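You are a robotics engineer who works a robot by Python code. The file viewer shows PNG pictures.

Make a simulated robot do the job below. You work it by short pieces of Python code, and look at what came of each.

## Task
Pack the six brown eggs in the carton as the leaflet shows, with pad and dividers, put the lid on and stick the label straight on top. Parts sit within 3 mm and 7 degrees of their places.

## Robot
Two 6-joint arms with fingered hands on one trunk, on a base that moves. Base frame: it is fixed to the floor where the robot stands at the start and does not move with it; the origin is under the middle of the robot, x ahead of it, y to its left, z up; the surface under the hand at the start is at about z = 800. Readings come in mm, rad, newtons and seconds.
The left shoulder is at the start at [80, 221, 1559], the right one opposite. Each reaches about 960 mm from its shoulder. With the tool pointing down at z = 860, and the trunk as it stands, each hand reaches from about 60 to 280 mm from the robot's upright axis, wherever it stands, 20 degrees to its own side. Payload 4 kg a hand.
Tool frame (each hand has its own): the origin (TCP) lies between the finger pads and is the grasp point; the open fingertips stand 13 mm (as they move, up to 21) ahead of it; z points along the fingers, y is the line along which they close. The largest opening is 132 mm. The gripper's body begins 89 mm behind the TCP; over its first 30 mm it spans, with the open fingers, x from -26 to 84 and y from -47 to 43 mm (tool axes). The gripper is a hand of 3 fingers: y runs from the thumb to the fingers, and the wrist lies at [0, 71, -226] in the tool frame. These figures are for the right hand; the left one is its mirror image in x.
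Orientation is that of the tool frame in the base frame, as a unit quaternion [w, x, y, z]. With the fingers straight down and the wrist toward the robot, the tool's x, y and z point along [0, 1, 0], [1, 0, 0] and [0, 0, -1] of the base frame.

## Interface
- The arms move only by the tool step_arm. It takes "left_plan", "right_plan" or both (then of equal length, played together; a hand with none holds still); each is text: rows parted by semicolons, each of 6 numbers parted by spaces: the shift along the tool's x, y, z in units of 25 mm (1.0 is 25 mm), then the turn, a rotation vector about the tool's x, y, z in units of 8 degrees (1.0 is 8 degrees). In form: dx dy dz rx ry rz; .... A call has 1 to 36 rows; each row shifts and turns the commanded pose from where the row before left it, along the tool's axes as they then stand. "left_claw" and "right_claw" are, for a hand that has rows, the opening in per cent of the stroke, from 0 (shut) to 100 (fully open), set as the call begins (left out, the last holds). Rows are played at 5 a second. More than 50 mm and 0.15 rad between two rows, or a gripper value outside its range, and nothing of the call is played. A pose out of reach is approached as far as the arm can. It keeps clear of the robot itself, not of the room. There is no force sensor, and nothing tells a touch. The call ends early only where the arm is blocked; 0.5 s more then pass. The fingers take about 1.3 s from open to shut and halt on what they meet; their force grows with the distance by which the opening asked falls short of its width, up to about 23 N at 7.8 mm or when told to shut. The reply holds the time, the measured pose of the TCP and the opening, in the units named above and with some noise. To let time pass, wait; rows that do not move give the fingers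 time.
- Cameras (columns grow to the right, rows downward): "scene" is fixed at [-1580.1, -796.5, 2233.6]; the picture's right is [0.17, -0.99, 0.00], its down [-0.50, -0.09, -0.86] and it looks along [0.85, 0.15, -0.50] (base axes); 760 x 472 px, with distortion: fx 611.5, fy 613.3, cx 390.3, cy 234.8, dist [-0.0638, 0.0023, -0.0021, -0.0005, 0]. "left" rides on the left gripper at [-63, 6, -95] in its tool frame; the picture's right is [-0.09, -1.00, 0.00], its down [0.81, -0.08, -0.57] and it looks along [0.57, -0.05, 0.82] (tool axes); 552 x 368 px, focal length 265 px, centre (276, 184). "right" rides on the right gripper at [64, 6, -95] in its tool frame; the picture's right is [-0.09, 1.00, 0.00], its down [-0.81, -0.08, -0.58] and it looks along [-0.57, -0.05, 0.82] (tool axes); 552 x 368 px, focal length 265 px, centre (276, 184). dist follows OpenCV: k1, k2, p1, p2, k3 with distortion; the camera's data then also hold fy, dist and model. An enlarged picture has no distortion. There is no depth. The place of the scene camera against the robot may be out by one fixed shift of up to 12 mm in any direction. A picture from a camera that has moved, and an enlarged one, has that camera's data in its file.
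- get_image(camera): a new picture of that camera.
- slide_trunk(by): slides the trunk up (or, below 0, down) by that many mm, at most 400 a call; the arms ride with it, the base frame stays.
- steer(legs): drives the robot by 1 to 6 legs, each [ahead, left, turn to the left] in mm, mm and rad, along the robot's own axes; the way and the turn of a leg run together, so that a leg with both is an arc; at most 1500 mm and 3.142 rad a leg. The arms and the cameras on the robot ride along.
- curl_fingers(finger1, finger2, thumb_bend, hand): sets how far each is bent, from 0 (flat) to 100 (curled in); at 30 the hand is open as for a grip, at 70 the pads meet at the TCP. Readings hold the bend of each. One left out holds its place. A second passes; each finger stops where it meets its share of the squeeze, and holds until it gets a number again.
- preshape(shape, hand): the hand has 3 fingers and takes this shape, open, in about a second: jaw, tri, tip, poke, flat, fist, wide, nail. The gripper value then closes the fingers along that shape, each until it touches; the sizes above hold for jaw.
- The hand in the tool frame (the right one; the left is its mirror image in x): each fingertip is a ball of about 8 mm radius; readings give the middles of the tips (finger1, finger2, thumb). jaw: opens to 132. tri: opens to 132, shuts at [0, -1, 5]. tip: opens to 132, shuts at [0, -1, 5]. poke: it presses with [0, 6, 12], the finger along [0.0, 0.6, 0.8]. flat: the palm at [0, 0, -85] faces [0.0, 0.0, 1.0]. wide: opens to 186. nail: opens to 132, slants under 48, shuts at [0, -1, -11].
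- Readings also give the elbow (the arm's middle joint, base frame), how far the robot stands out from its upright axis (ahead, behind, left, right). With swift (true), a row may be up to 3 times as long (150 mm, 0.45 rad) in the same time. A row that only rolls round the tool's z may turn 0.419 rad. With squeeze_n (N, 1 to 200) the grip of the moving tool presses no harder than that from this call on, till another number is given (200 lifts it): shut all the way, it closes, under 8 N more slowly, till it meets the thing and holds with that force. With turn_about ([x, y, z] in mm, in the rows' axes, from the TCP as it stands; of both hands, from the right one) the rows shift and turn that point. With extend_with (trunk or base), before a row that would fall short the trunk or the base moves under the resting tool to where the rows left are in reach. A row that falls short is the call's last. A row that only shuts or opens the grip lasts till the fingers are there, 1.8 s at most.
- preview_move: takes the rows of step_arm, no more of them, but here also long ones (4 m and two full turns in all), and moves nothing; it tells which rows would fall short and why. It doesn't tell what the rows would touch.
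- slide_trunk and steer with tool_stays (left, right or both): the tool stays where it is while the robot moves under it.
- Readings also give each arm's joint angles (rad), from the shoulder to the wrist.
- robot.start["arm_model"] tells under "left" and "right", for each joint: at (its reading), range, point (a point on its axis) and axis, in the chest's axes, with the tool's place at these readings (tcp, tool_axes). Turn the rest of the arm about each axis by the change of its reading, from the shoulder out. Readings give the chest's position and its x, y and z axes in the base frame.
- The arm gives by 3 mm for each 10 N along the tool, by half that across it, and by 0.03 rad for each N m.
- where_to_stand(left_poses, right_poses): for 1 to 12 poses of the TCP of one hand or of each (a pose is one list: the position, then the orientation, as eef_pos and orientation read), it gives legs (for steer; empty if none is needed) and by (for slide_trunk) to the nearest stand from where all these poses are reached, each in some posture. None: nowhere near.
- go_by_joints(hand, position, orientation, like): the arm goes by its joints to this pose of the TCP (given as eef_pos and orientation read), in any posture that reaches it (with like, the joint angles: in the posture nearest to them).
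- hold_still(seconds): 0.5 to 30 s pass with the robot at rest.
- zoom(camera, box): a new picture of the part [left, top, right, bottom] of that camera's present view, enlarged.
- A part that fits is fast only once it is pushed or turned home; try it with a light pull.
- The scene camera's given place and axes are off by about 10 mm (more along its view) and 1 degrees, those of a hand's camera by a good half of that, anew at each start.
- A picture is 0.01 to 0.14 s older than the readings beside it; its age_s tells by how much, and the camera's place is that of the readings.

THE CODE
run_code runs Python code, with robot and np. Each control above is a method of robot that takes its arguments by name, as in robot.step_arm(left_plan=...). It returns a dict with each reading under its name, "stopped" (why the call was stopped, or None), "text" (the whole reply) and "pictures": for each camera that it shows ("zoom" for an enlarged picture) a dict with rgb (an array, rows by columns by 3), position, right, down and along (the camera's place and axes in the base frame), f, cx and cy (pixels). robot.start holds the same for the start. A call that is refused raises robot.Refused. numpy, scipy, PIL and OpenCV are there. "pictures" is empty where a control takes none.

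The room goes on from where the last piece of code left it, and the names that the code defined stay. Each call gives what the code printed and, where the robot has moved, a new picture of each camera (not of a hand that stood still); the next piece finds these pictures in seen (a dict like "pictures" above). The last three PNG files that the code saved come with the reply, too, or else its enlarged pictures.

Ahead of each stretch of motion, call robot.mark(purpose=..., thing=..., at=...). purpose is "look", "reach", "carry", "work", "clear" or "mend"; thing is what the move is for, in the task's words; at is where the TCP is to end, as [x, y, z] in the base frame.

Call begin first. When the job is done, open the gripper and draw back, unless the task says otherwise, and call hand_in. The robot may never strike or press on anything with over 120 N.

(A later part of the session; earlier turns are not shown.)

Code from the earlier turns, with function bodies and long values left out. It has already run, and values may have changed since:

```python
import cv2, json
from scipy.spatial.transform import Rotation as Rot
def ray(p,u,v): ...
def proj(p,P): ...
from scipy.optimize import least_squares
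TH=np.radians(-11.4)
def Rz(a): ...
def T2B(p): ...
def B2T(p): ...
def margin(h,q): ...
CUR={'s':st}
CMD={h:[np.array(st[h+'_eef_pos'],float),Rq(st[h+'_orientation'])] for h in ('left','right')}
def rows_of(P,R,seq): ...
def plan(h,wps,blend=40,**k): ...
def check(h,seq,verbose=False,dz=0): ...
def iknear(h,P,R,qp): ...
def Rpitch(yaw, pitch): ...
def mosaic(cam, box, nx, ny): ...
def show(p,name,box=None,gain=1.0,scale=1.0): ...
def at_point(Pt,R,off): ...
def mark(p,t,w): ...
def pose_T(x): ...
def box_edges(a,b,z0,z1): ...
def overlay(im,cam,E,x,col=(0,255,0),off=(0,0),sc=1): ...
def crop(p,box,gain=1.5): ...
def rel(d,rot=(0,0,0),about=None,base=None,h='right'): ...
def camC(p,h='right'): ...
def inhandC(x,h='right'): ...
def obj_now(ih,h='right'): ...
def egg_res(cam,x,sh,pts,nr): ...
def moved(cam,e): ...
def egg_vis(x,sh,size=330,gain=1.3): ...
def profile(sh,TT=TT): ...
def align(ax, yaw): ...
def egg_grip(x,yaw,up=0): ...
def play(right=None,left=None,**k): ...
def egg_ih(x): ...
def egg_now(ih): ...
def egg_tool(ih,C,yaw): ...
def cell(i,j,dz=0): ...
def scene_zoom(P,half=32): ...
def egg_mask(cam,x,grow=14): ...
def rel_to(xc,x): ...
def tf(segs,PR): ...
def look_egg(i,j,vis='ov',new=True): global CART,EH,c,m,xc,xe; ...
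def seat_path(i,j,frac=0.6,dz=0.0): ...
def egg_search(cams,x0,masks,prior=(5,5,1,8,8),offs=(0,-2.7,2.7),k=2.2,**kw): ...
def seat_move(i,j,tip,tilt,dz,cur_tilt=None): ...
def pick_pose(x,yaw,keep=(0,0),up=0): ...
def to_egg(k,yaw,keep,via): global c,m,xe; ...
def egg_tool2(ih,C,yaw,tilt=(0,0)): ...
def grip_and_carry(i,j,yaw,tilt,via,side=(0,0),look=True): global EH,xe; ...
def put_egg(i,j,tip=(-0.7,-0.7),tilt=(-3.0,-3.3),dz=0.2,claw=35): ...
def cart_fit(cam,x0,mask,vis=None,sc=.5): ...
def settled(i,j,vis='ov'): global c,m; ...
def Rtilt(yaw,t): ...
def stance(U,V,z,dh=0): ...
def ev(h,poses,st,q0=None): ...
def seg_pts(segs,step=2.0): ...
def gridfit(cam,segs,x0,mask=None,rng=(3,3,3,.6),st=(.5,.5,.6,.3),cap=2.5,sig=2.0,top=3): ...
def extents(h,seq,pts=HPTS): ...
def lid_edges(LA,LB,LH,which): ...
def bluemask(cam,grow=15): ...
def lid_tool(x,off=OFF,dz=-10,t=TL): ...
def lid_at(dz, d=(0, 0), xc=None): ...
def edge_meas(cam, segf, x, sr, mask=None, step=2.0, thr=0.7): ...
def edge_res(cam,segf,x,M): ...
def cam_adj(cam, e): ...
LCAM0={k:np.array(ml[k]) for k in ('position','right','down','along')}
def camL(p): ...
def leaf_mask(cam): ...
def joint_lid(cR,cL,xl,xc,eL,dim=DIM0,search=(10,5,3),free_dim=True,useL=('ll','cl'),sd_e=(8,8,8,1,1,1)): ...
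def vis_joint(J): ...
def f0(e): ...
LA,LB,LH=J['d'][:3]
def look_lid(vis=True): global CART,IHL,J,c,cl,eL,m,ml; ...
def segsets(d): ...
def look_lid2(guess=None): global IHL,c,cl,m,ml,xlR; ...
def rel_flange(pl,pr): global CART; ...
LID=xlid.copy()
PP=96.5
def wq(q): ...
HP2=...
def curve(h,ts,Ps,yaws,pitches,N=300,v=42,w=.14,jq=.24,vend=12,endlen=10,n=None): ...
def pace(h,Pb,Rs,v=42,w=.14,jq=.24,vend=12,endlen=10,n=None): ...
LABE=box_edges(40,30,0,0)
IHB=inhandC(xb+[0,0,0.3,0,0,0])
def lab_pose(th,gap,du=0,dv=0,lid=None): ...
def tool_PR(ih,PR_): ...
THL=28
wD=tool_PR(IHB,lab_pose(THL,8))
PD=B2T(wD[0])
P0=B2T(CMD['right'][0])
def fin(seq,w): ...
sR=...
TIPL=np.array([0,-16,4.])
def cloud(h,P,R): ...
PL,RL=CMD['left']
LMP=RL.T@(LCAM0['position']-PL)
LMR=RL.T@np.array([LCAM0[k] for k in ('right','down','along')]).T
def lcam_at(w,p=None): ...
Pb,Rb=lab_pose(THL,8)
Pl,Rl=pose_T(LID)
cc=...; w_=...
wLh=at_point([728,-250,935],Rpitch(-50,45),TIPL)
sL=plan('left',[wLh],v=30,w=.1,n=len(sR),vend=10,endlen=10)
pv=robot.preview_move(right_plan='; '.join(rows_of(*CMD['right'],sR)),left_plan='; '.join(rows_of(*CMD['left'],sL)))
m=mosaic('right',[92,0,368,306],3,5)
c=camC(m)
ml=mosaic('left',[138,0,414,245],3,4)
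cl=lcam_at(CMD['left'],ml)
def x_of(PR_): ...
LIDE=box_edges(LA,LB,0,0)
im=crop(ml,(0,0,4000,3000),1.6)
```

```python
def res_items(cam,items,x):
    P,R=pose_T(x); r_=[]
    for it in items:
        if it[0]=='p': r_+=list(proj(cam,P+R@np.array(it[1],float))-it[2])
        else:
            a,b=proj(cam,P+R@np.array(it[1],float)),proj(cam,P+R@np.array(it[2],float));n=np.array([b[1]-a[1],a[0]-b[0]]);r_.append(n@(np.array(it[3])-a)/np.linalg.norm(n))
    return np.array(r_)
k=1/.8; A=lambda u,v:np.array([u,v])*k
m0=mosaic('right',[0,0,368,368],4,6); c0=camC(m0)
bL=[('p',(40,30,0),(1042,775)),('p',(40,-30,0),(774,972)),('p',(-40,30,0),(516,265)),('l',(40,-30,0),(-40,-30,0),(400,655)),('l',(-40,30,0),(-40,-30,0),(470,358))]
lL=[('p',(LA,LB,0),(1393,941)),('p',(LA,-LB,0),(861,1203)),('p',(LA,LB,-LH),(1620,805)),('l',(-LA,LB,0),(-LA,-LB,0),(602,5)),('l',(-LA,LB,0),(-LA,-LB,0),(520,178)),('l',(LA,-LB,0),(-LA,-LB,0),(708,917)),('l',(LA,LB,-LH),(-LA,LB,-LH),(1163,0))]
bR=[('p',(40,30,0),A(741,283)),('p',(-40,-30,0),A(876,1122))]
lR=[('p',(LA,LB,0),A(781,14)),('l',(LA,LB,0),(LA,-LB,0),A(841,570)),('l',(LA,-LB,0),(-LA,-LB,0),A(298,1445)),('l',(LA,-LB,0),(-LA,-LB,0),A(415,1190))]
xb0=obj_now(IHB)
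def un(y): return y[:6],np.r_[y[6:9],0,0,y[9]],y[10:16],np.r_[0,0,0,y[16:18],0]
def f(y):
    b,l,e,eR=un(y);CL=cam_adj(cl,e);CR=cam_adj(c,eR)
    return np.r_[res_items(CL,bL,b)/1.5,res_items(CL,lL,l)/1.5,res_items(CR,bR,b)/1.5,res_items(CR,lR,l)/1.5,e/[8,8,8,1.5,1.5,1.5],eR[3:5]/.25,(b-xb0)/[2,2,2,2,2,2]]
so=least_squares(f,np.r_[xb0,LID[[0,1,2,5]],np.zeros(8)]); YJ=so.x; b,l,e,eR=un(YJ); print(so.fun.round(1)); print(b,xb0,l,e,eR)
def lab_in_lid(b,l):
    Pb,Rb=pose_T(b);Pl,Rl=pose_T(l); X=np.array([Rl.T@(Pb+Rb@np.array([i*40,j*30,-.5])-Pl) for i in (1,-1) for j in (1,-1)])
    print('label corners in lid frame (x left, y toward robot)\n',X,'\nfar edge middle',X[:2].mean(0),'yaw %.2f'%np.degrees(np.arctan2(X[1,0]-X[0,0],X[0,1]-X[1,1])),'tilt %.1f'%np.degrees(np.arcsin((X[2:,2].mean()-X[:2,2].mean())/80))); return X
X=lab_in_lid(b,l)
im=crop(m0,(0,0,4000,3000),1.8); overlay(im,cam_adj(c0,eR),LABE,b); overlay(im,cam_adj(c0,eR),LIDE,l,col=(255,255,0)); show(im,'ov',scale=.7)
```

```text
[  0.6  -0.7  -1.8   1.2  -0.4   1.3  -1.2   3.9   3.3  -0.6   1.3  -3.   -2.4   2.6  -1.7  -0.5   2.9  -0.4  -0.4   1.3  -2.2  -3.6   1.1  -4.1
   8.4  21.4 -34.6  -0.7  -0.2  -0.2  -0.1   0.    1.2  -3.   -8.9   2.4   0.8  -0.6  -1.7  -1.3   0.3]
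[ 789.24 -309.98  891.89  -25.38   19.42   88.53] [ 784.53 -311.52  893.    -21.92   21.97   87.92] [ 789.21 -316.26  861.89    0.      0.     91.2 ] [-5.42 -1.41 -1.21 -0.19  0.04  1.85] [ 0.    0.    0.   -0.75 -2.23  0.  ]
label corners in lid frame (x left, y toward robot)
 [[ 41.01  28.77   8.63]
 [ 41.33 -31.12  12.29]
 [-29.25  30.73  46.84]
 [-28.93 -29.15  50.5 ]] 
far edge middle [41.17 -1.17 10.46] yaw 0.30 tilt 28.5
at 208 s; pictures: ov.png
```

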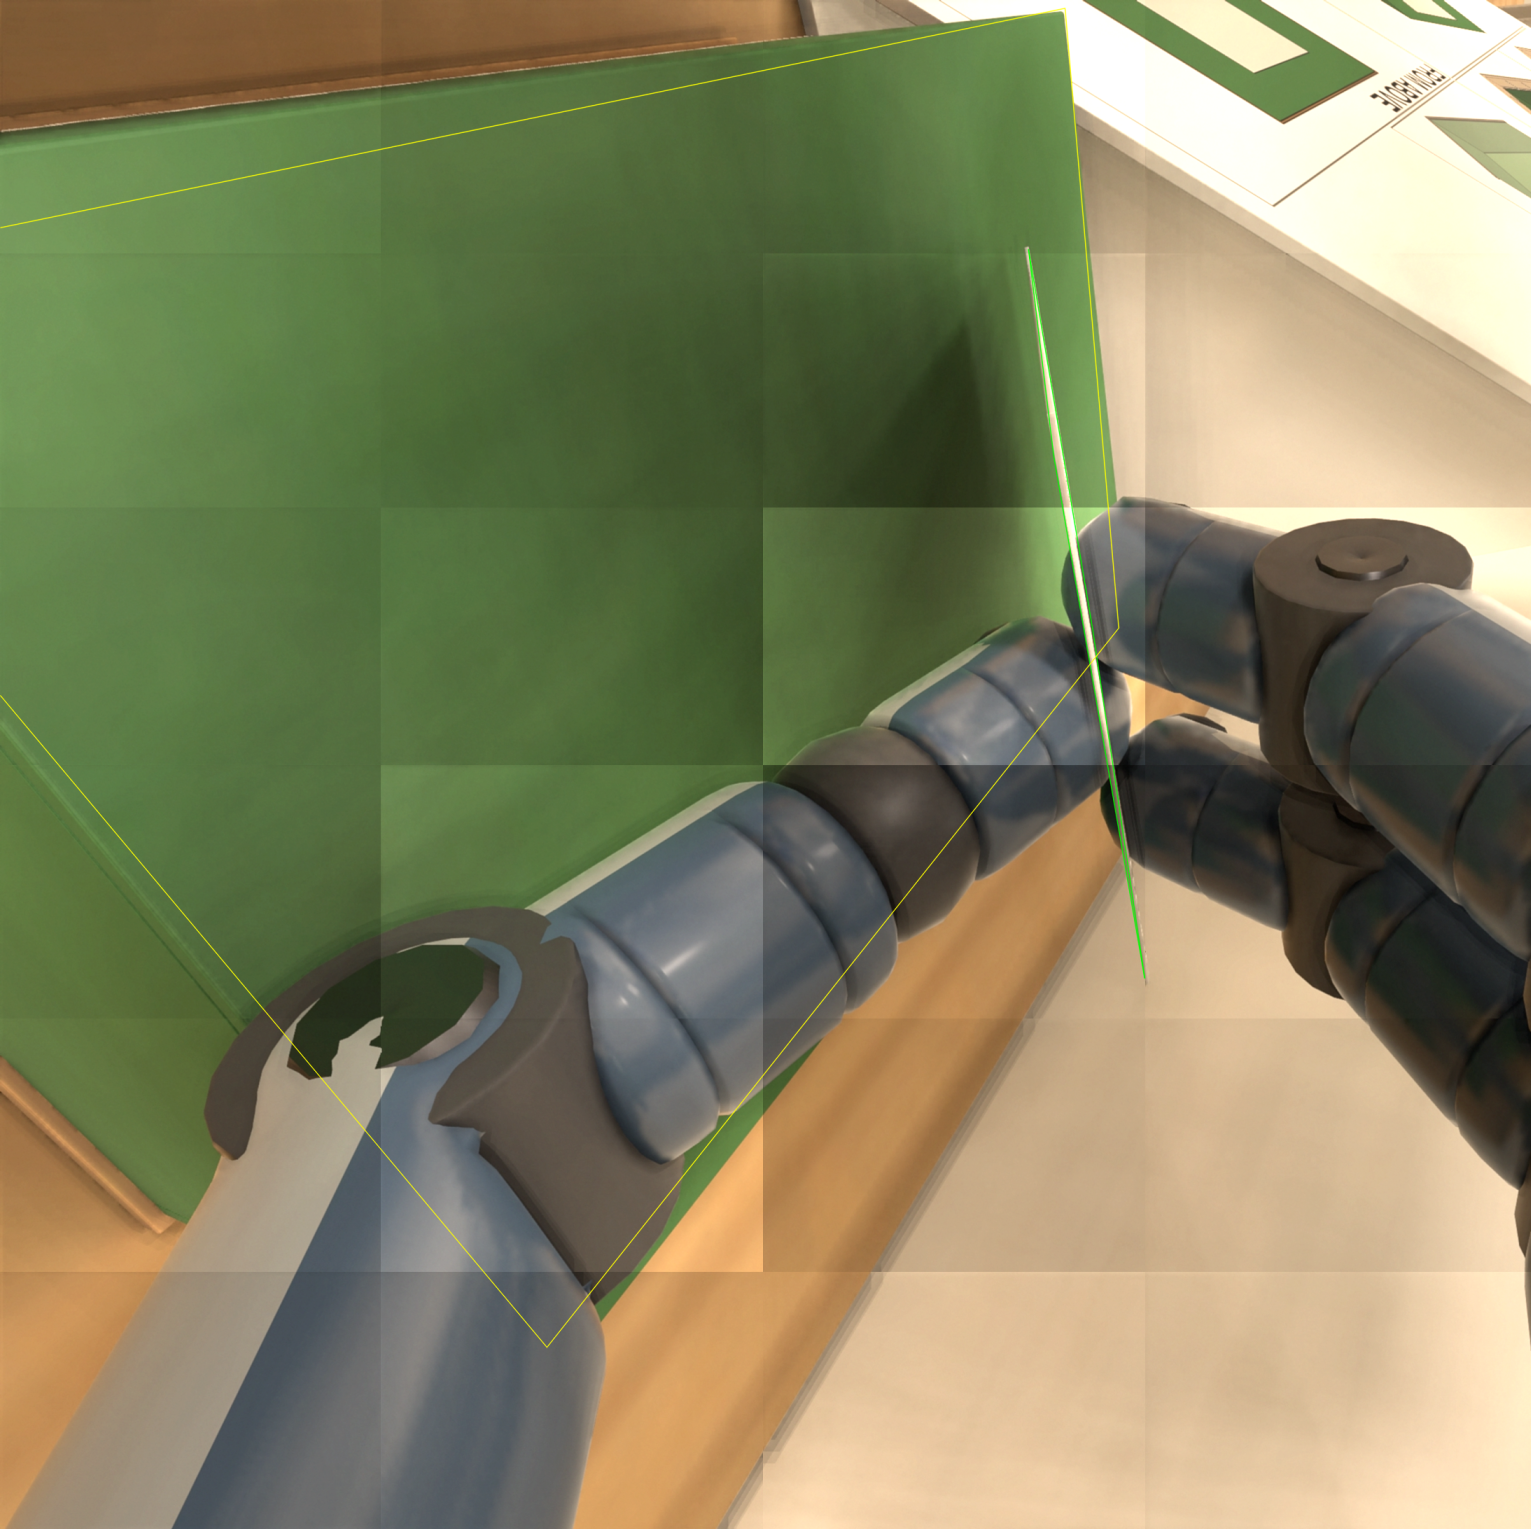

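```python
k=1/.7; A=lambda u,v:np.array([u,v])*k
bR=[('p',(40,30,0),A(1028,247)),('p',(-40,-30,0),A(1147.5,982))]
lR=[('p',(LA,LB,0),A(1063,12)),('l',(LA,LB,0),(LA,-LB,0),A(1117,495)),('l',(LA,-LB,0),(-LA,-LB,0),A(602,1322)),('l',(LA,-LB,0),(-LA,-LB,0),A(815,1045)),('l',(LA,LB,0),(-LA,LB,0),A(0,153)),('l',(-LA,LB,0),(-LA,-LB,0),A(100,838)),('p',(-LA,-LB,-LH),A(185,1222))]
def f(y):
    b,l,e,eR=un(y);CL=cam_adj(cl,e);CR=cam_adj(c0,eR)
    return np.r_[res_items(CL,bL,b)/1.5,res_items(CL,lL,l)/1.5,res_items(CR,bR,b)/1.5,res_items(CR,lR,l)/2.5,e/[8,8,8,1.5,1.5,1.5],eR[3:5]/.25,(b-xb0)/[2,2,2,2,2,2]]
so=least_squares(f,np.r_[xb0,LID[[0,1,2,5]],np.zeros(8)],loss='soft_l1'); YJ=so.x; b,l,e,eR=un(YJ); print(so.fun.round(1)); print(b,xb0,l,e,eR)
X=lab_in_lid(b,l)
SBL=[((40,30,0),(40,-30,0)),((40,-30,0),(-28,-30,0)),((40,30,-.5),(-40,30,-.5)),((-40,30,0),(-40,19,0))]
SLL=[((LA,LB,0),(LA,-LB,0)),((LA,-LB,0),(40,-LB,0)),((-LA,10,0),(-LA,-20,0)),((LA,LB,0),(LA,LB,-LH)),((LA,LB,-LH),(-40,LB,-LH))]
SLR=[((LA,LB,0),(LA,-20,0)),((-55,-LB,0),(-5,-LB,0)),((LA,LB,-LH),(-10,LB,-LH)),((-LA,-LB,-LH),(-LA,-20,-LH))]
def joint_lab(cR,cL,y0,xb0,ptsR,search=(6,3),vis=True):
    y=y0.copy()
    for sr in search:
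        b,l,e,eR=un(y);CL=cam_adj(cL,e);CR=cam_adj(cR,eR)
        M=[edge_meas(CL,SBL,b,sr,step=1),edge_meas(CL,SLL,l,sr),edge_meas(CR,SLR,l,sr)]
        def f(y):
            b,l,e,eR=un(y);CL=cam_adj(cL,e);CR=cam_adj(cR,eR)
            return np.r_[edge_res(CL,SBL,b,M[0])/3,edge_res(CL,SLL,l,M[1])/3,edge_res(CR,SLR,l,M[2])/3,res_items(CR,ptsR,b)/1.5,(e-y0[10:16])/[8,8,8,1.5,1.5,1.5],eR[3:5]/.25,(b-xb0)/2]
        so=least_squares(f,y,loss='soft_l1',f_scale=.5);y=so.x
    b,l,e,eR=un(y);CL=cam_adj(cL,e);CR=cam_adj(cR,eR); print('label',b,'lid',l,'eL',e,'eR',eR[3:5])
    print([(len(q),round(float(np.median(np.abs(edge_res(C_,S_,x_,q)))),2)) for q,C_,S_,x_ in ((M[0],CL,SBL,b),(M[1],CL,SLL,l),(M[2],CR,SLR,l))],res_items(CR,ptsR,b))
    X=lab_in_lid(b,l)
    if vis:
        im=crop(cL,(0,0,4000,3000),1.8); overlay(im,CL,SBL,b); overlay(im,CL,SLL+LIDE,l,col=(255,255,0)); show(im,'l1',scale=1)
        im=crop(cR,(0,0,4000,3000),1.8); overlay(im,CR,LABE,b); overlay(im,CR,LIDE+SLR,l,col=(255,255,0)); show(im,'ov',scale=.7)
    return y,X
YJ,X=joint_lab(c0,cl,YJ,xb0,bR)
```

```text
[-1.4 -0.4  0.7  1.1  0.3  0.5  4.4  2.2  1.3 -0.1  0.1 -0.2 -0.3  3.5  0.3  0.3  1.1 -0.5 -0.1  0.3  0.1 -0.5  0.1 -0.4  0.1 -0.5 -1.7 -0.3  0.2
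 -4.7 -3.6 -1.1  0.4 -0.2 -0.4 -0.2 -0.  -0.2  1.2  0.1 -0.1 -0.5 -0.8 -1.2 -0.3]
[ 784.67 -311.72  892.    -23.5    19.53   87.36] [ 784.53 -311.52  893.    -21.92   21.97   87.92] [ 783.64 -317.62  864.01    0.      0.     89.62] [-9.08  3.17 -1.35 -0.59 -0.24 -0.04] [ 0.    0.    0.   -0.06  0.3   0.  ]
label corners in lid frame (x left, y toward robot)
 [[ 41.02  28.28   7.74]
 [ 41.3  -31.66  10.47]
 [-29.95  29.64  44.62]
 [-29.68 -30.3   47.36]] 
far edge middle [41.16 -1.69  9.1 ] yaw 0.26 tilt 27.5
label [ 784.53 -312.06  892.18  -23.61   20.37   86.82] lid [ 783.47 -318.31  864.07    0.      0.     89.49] eL [-7.67  3.91 -1.34 -0.78  0.04 -0.4 ] eR [-0.13  0.24]
[(198, 0.13), (133, 0.36), (98, 0.12)] [0.09 1.   2.84 0.01]
label corners in lid frame (x left, y toward robot)
 [[ 41.37  28.12   7.65]
 [ 41.22 -31.83  10.03]
 [-29.18  29.8   45.32]
 [-29.33 -30.15  47.71]] 
far edge middle [41.29 -1.85  8.84] yaw -0.14 tilt 28.1
at 208 s; pictures: l1.png, ov.png
```

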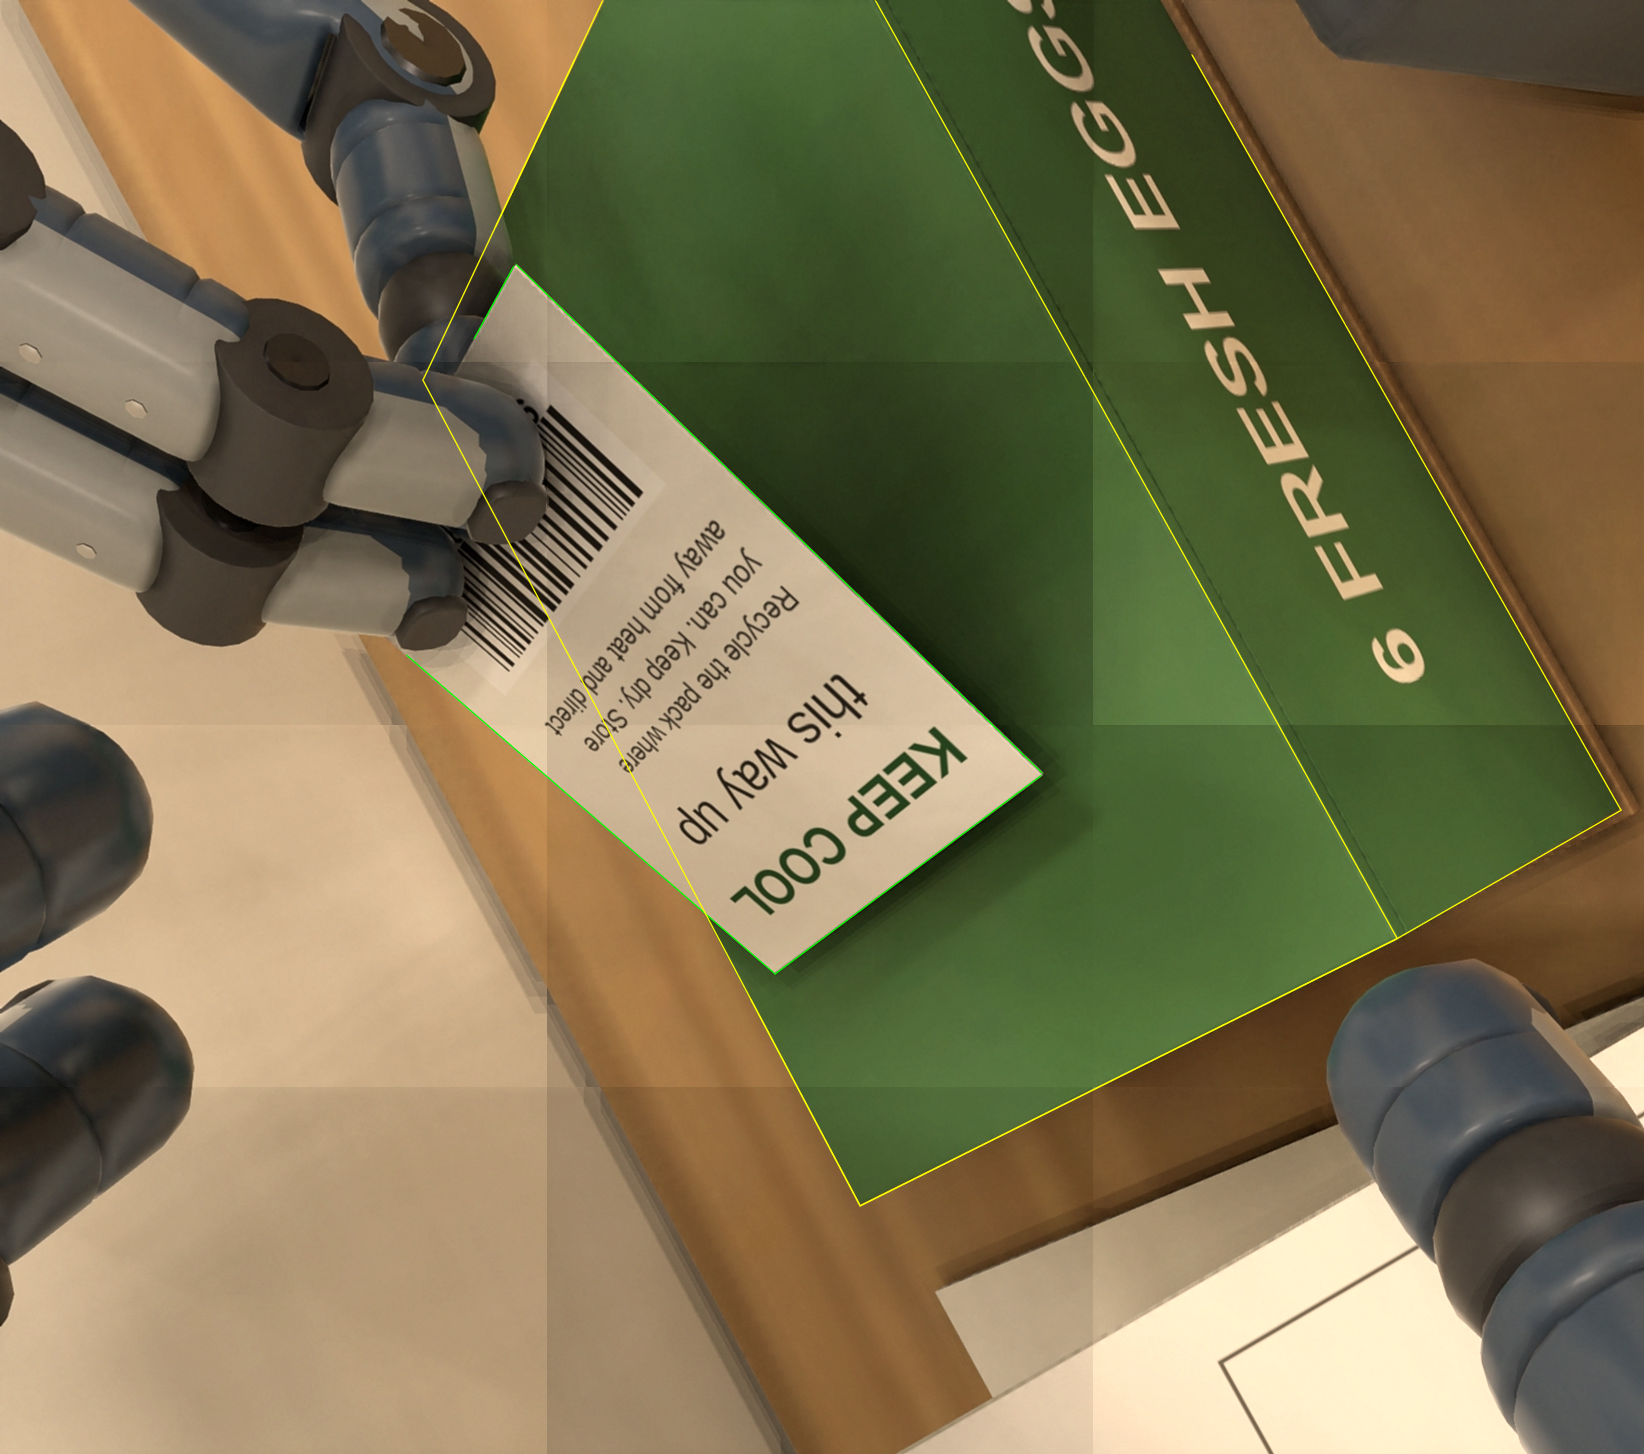

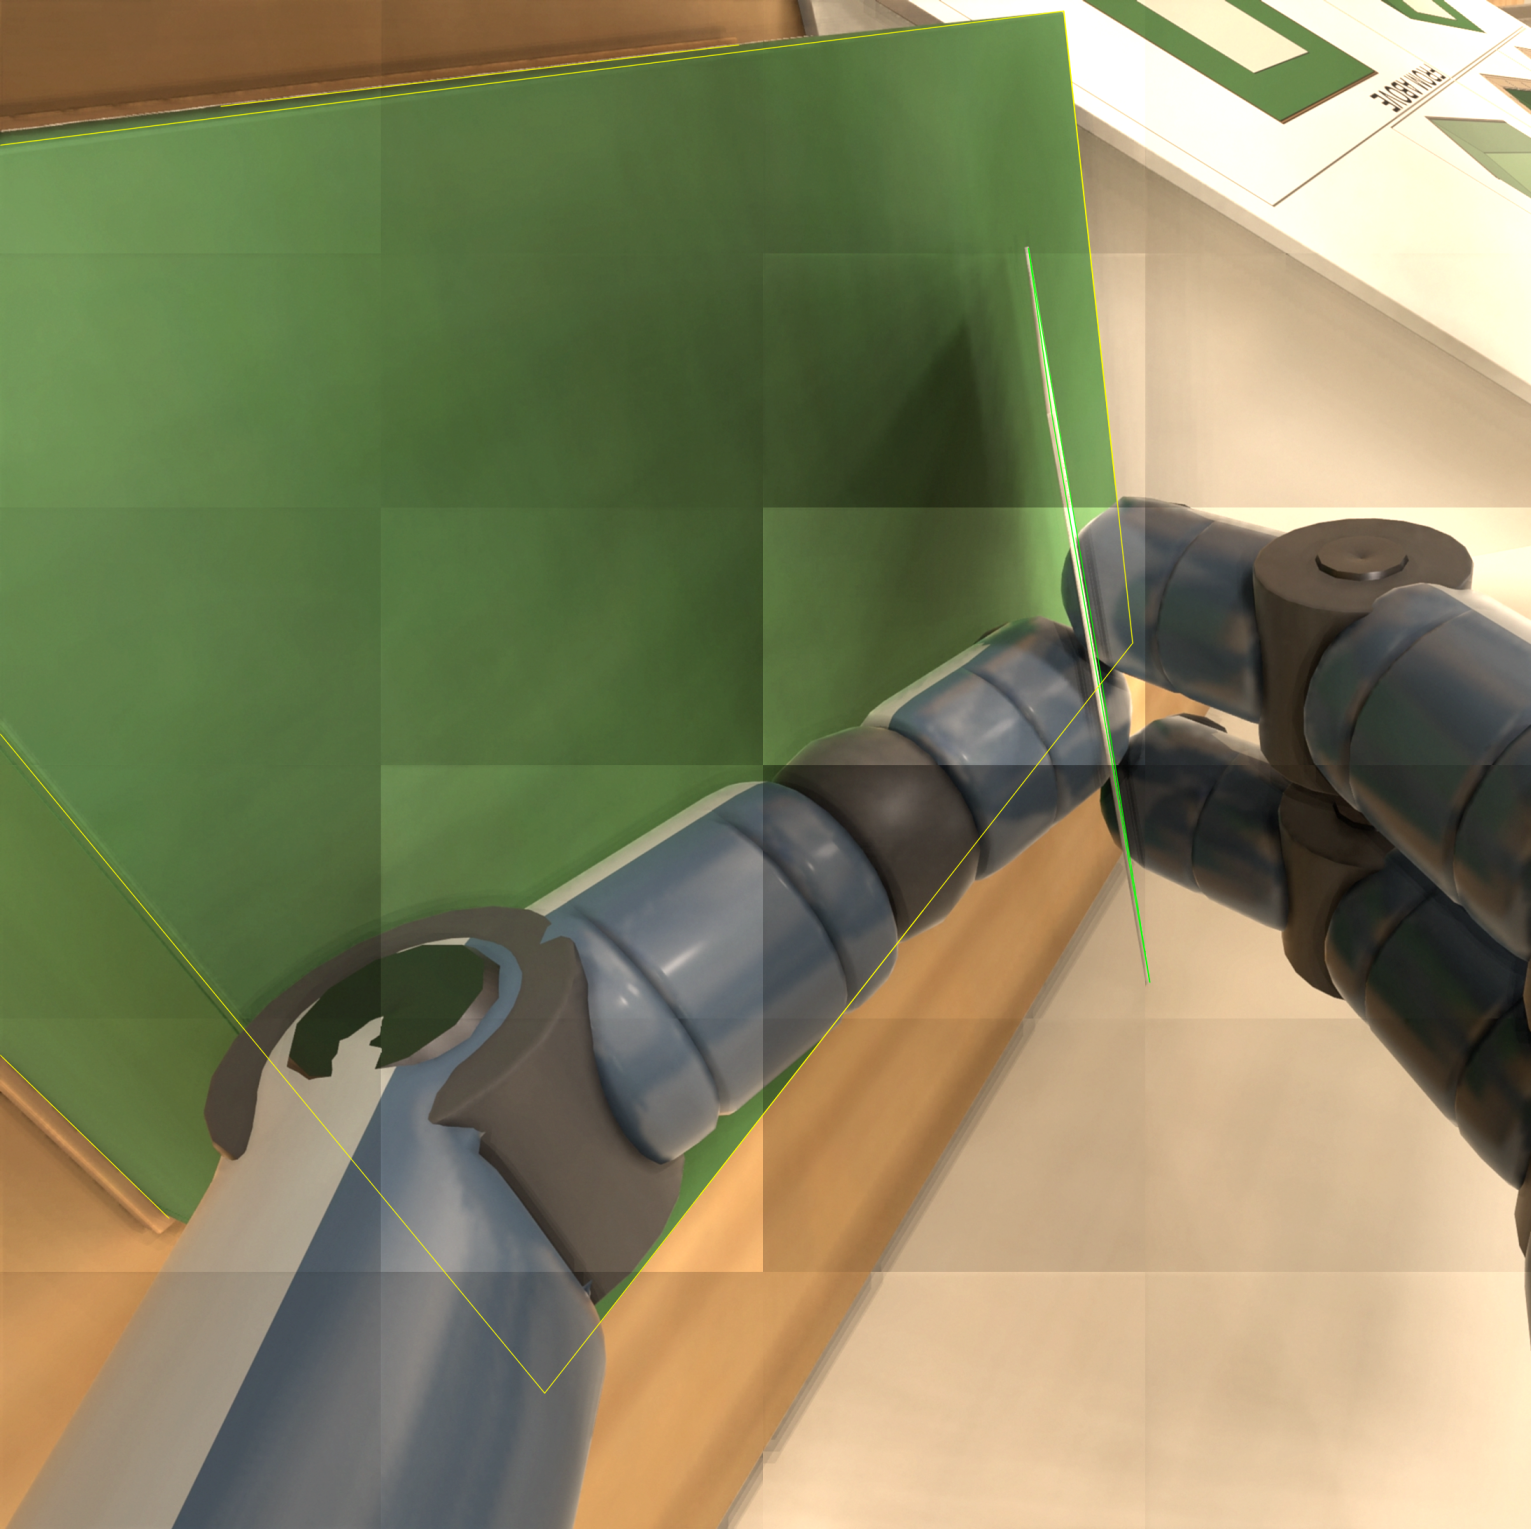

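```python
b,l,e,eR=un(YJ); LID=l.copy(); IHB=inhandC(b)
P,R=CMD['right']
for nm,(u,v),xx in (('knuckle',(395,1005),12.5),('ball',(885,835),0),('tip',(1035,712),0)):
    o,d=ray(c0,u/.7,v/.7); o=R.T@(o-P); d=R.T@d; print(nm,o+d*((xx-o[0])/d[0]))
KN=np.array([0,-36.5,-44.])
def in_lid(Pw): Pl,Rl=pose_T(LID); return Rl.T@(Pw-Pl)
wD=tool_PR(IHB,lab_pose(27,0.8,du=-0.3,dv=0.2))
print('knuckle in lid frame',in_lid(wD[0]+wD[1]@KN),'move',B2T(wD[0]-P))
```

```text
knuckle [ 12.5  -38.36 -42.12]
ball [  0.   -18.06 -13.62]
tip [ 0.   -6.72  3.96]
knuckle in lid frame [-81.52  -0.38  16.99] move [-0.56 -2.02 -9.3 ]
at 208 s; pictures: none, as the robot has not moved
```

```python
KN=np.array([0,-38.4,-42.1]); THL=30
wD=tool_PR(IHB,lab_pose(THL,0.9,du=-0.3,dv=0.2)); print('knuckle',in_lid(wD[0]+wD[1]@KN))
w1=tool_PR(IHB,lab_pose(THL,4,du=-0.3,dv=0.2))
s=plan('right',[w1,wD],v=3.5,w=.035,vend=2,endlen=2,blend=1.5); check('right',s)
r=play(right=s)
m0=mosaic('right',[0,0,368,368],4,6); c0=camC(m0)
ml=mosaic('left',[138,0,414,245],3,4); cl=lcam_at(CMD['left'],ml)
xb0=obj_now(IHB); y0=YJ.copy(); y0[:6]=xb0; y0[6:10]=LID[[0,1,2,5]]
# the label rides with the right camera: check that its corners are where they were
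a=crop(m0,(1400,300,1540,420),1.8); b_=crop(m0,(1570,1340,1710,1460),1.8); show(np.hstack([a,b_]),'e1',scale=5)
YJ2,X=joint_lab(c0,cl,y0,xb0,bR,search=(16,8,3))
```

```text
knuckle [-79.54  -0.27  20.94]
right 5 rows; min margin 0.45 max step 0.03 end q [ 0.05  0.36  0.    1.12  0.46 -1.55 -1.63]
right T [ 784.08 -342.07  904.  ] err [0.27 1.91 0.44] rot err deg [-0.16 -0.03  0.03] w 0.0 q [0.042, 0.347, 0.0, 1.154, 0.461, -1.557, -1.616]
t 209.1 stopped None chest z 1461.9
label [ 783.27 -313.    885.21  -23.52   23.56   87.14] lid [ 783.18 -318.6   863.57    0.      0.     89.73] eL [-8.72  2.12 -1.77 -0.62 -0.09 -0.13] eR [-0.3   0.14]
[(198, 0.14), (97, 0.24), (111, 0.08)] [ 0.18  0.85  0.95 -0.03]
label corners in lid frame (x left, y toward robot)
 [[ 40.13  29.71   1.1 ]
 [ 39.8  -30.29   1.23]
 [-29.1   30.17  41.19]
 [-29.42 -29.83  41.33]] 
far edge middle [39.96 -0.29  1.16] yaw -0.31 tilt 30.1
at 209 s; pictures: scene, right, e1.png, l1.png, ov.png
```

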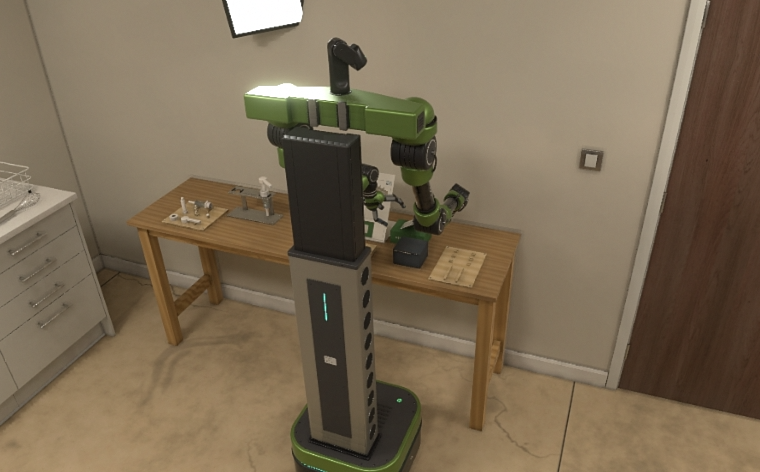

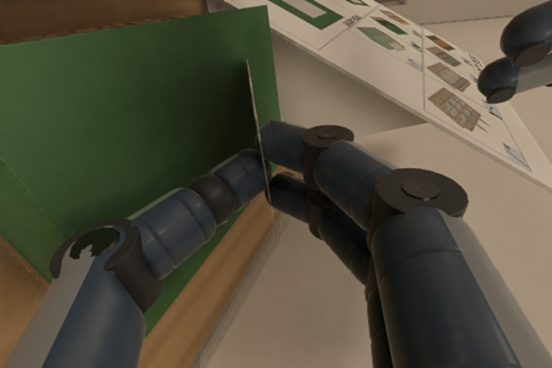

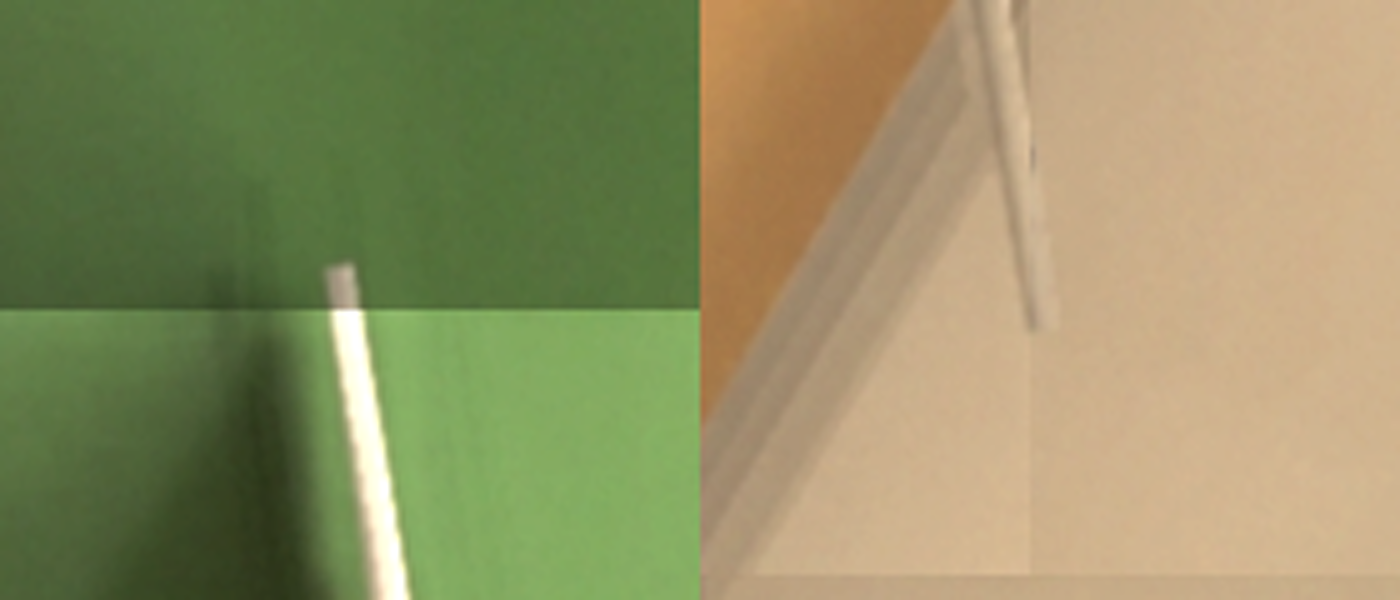

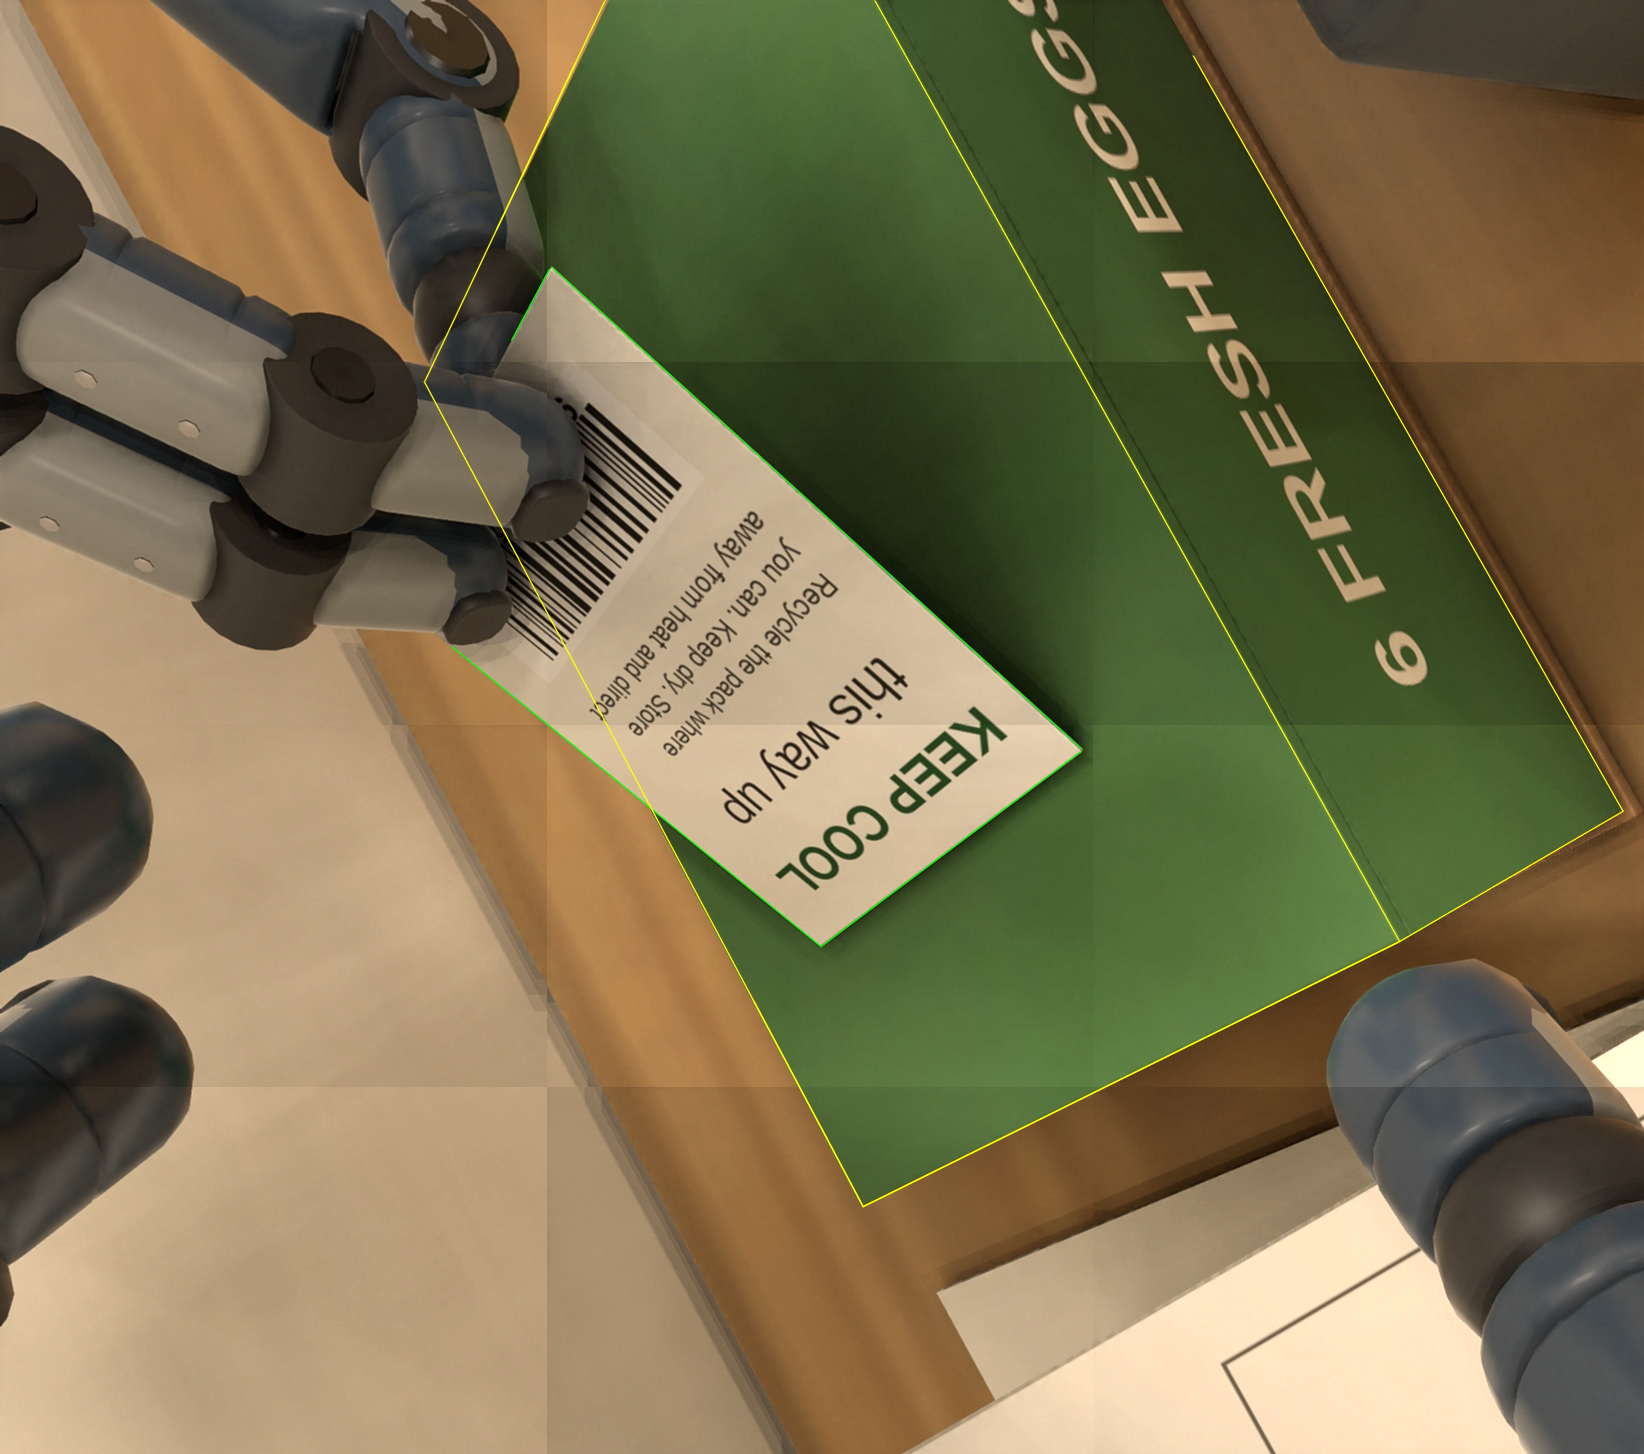

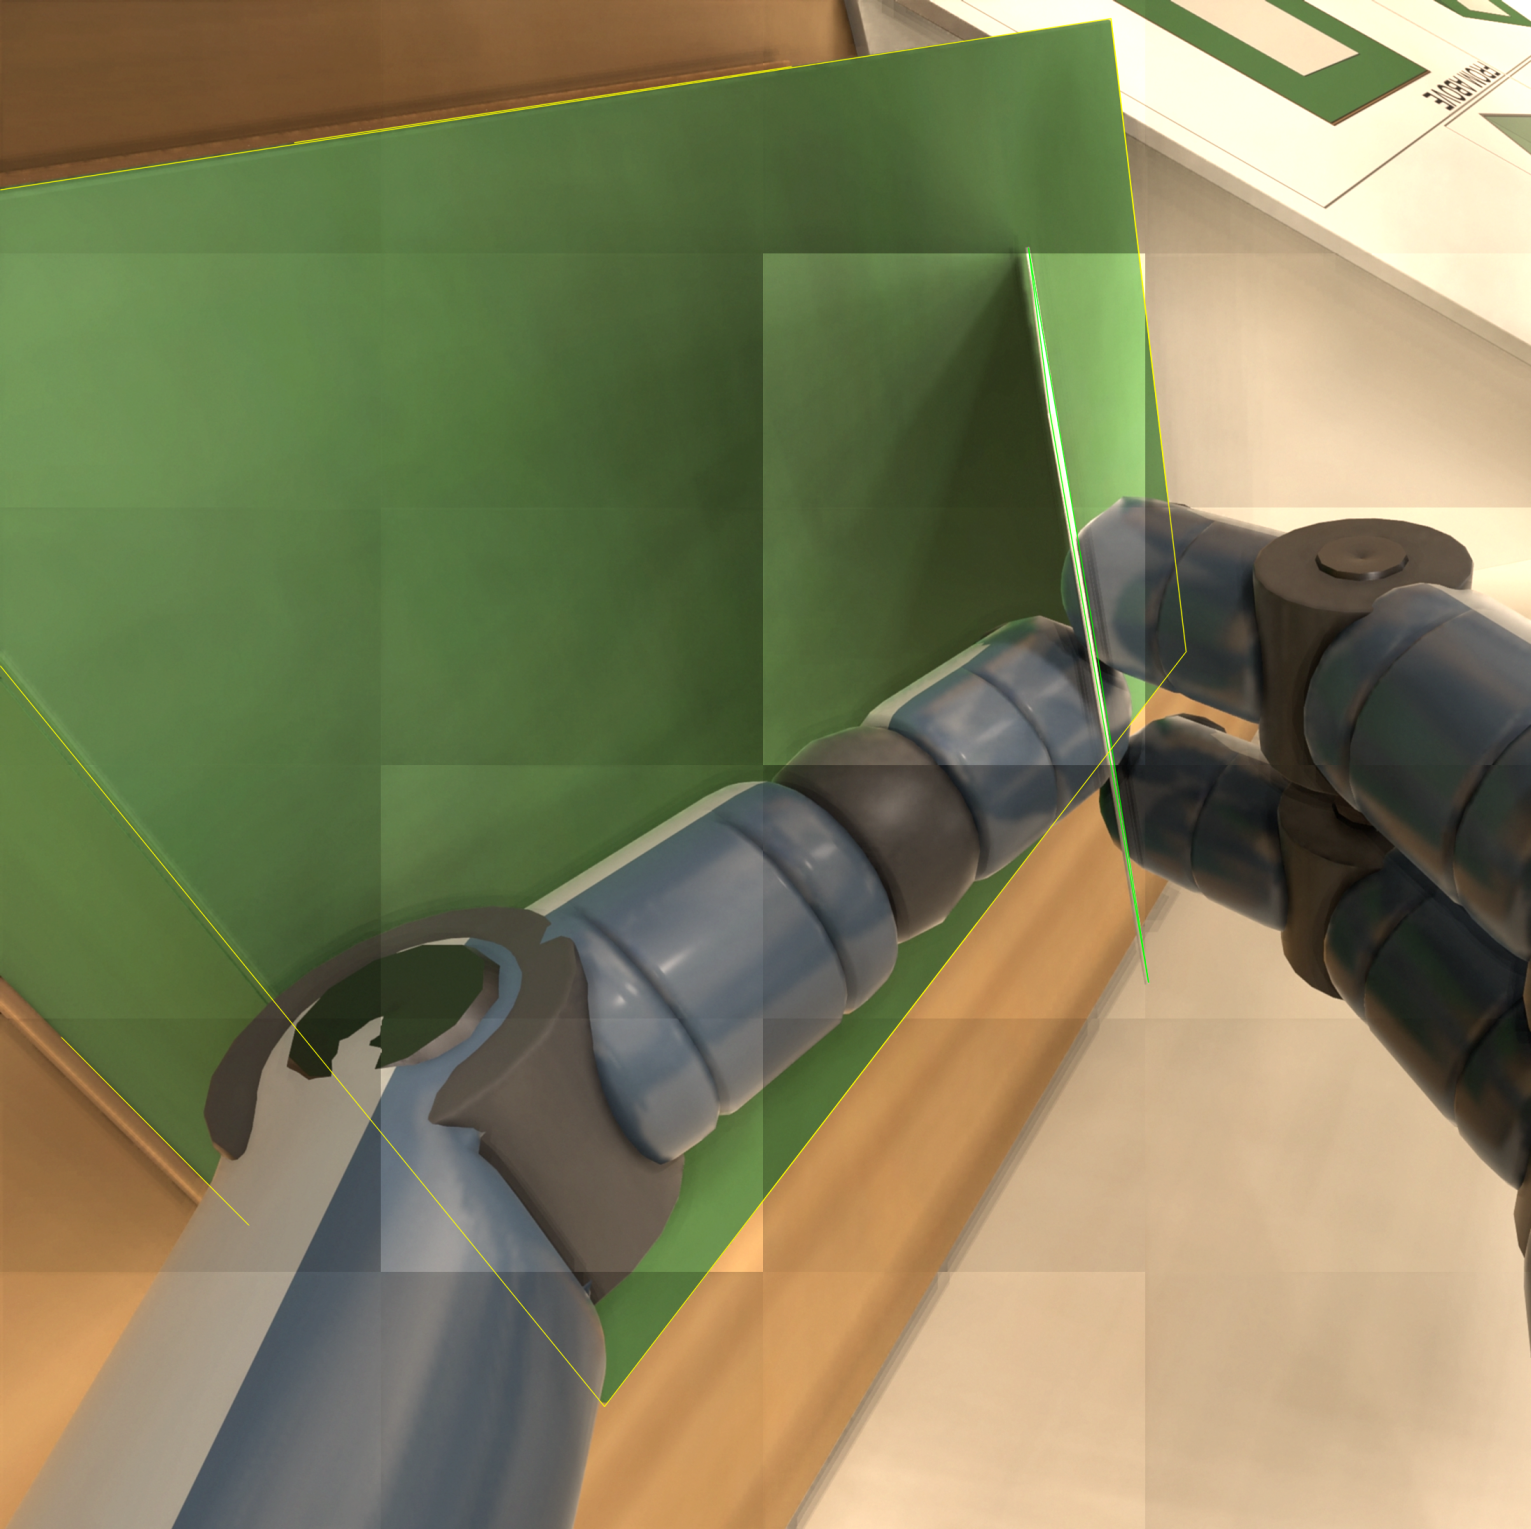

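```python
b,l,e,eR=un(YJ2); LID=l.copy(); IHB=inhandC(b)
LOFF=np.array([3.2,0.2,1.0])
def lidpt(x,y,z): Pl,Rl=pose_T(LID); return B2T(Pl+Rl@np.array([x,y,z],float))
AP=5.5
def pin_h(th,a=AP): return a*np.tan(np.radians(th))+8.5/np.cos(np.radians(th))
RLp=Rpitch(-35,42)
wpp=at_point(lidpt(40-AP,0,pin_h(30)+7)+LOFF,RLp,TIPL); w1=rel([-6,6,16],base=wpp)
sL=plan('left',[w1,wpp],v=16,w=.06,vend=5,endlen=8,blend=10); check('left',sL); print(extents('left',sL,HP2).round()[[0,-1]])
n=len(sL); P,R=CMD['right']; sR=[(P+T2B([-0.3,0.1,-1.2])*min(1,(k+1)/(n-2)),R) for k in range(n)]
pv=robot.preview_move(right_plan='; '.join(rows_of(*CMD['right'],sR)),left_plan='; '.join(rows_of(*CMD['left'],sL))); print(pv['text'][:60])
assert 'every row is in reach' in pv['text']
mark('reach','label',wpp)
r=play(right=sR,left=sL,left_claw=12); print(r['left_fingertips'])
m0=mosaic('right',[0,0,368,368],4,6); c0=camC(m0); CR=cam_adj(c0,eR)
tipw=CMD['left'][0]+CMD['left'][1]@np.array(r['left_fingertips'][2])-T2B(LOFF); uv=proj(CR,tipw); rad=8*CR['f']/((tipw-CR['position'])@CR['along']); print(uv,rad)
im=crop(m0,(0,0,4000,3000),1.8); overlay(im,CR,LABE,obj_now(IHB)); overlay(im,CR,LIDE,LID,col=(255,255,0)); cv2.circle(im,tuple(int(t) for t in uv),int(rad),(255,0,0),1); show(im[:1000,1100:2200],'ov',scale=1.5)
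```

```text
left 9 rows; min margin 0.20 max step 0.08 end q [-0.38  0.22  0.    1.48  0.01 -1.67 -0.23]
[[ 738. -259.  946.  603. -297.  915.  775. -146. 1079.  667. -177. 1157.]
 [ 794. -289.  898.  661. -345.  868.  833. -198. 1034.  713. -233. 1114.]]
every row is in reach
left fingertips at the last pose, as n
right T [ 784.44 -343.32  901.7 ] err [ 0.93  0.55 -0.66] rot err deg [-0.16 -0.03  0.03] w 0.0 q [0.042, 0.346, 0.0, 1.152, 0.461, -1.553, -1.616]
left T [ 792.19 -286.16  897.5 ] err [-1.9   3.02 -0.73] rot err deg [-0.22 -0.09 -0.25] w 14.2 q [-0.382, 0.206, 0.0, 1.51, 0.009, -1.677, -0.237]
t 211.2 stopped None chest z 1461.9
[[-11.1, 14.3, 5.0], [11.5, 14.9, 4.9], [0.1, -15.2, 4.2]]
[1673.33  696.21] 81.77971614329479
at 211 s; pictures: scene, left, ov.png
```

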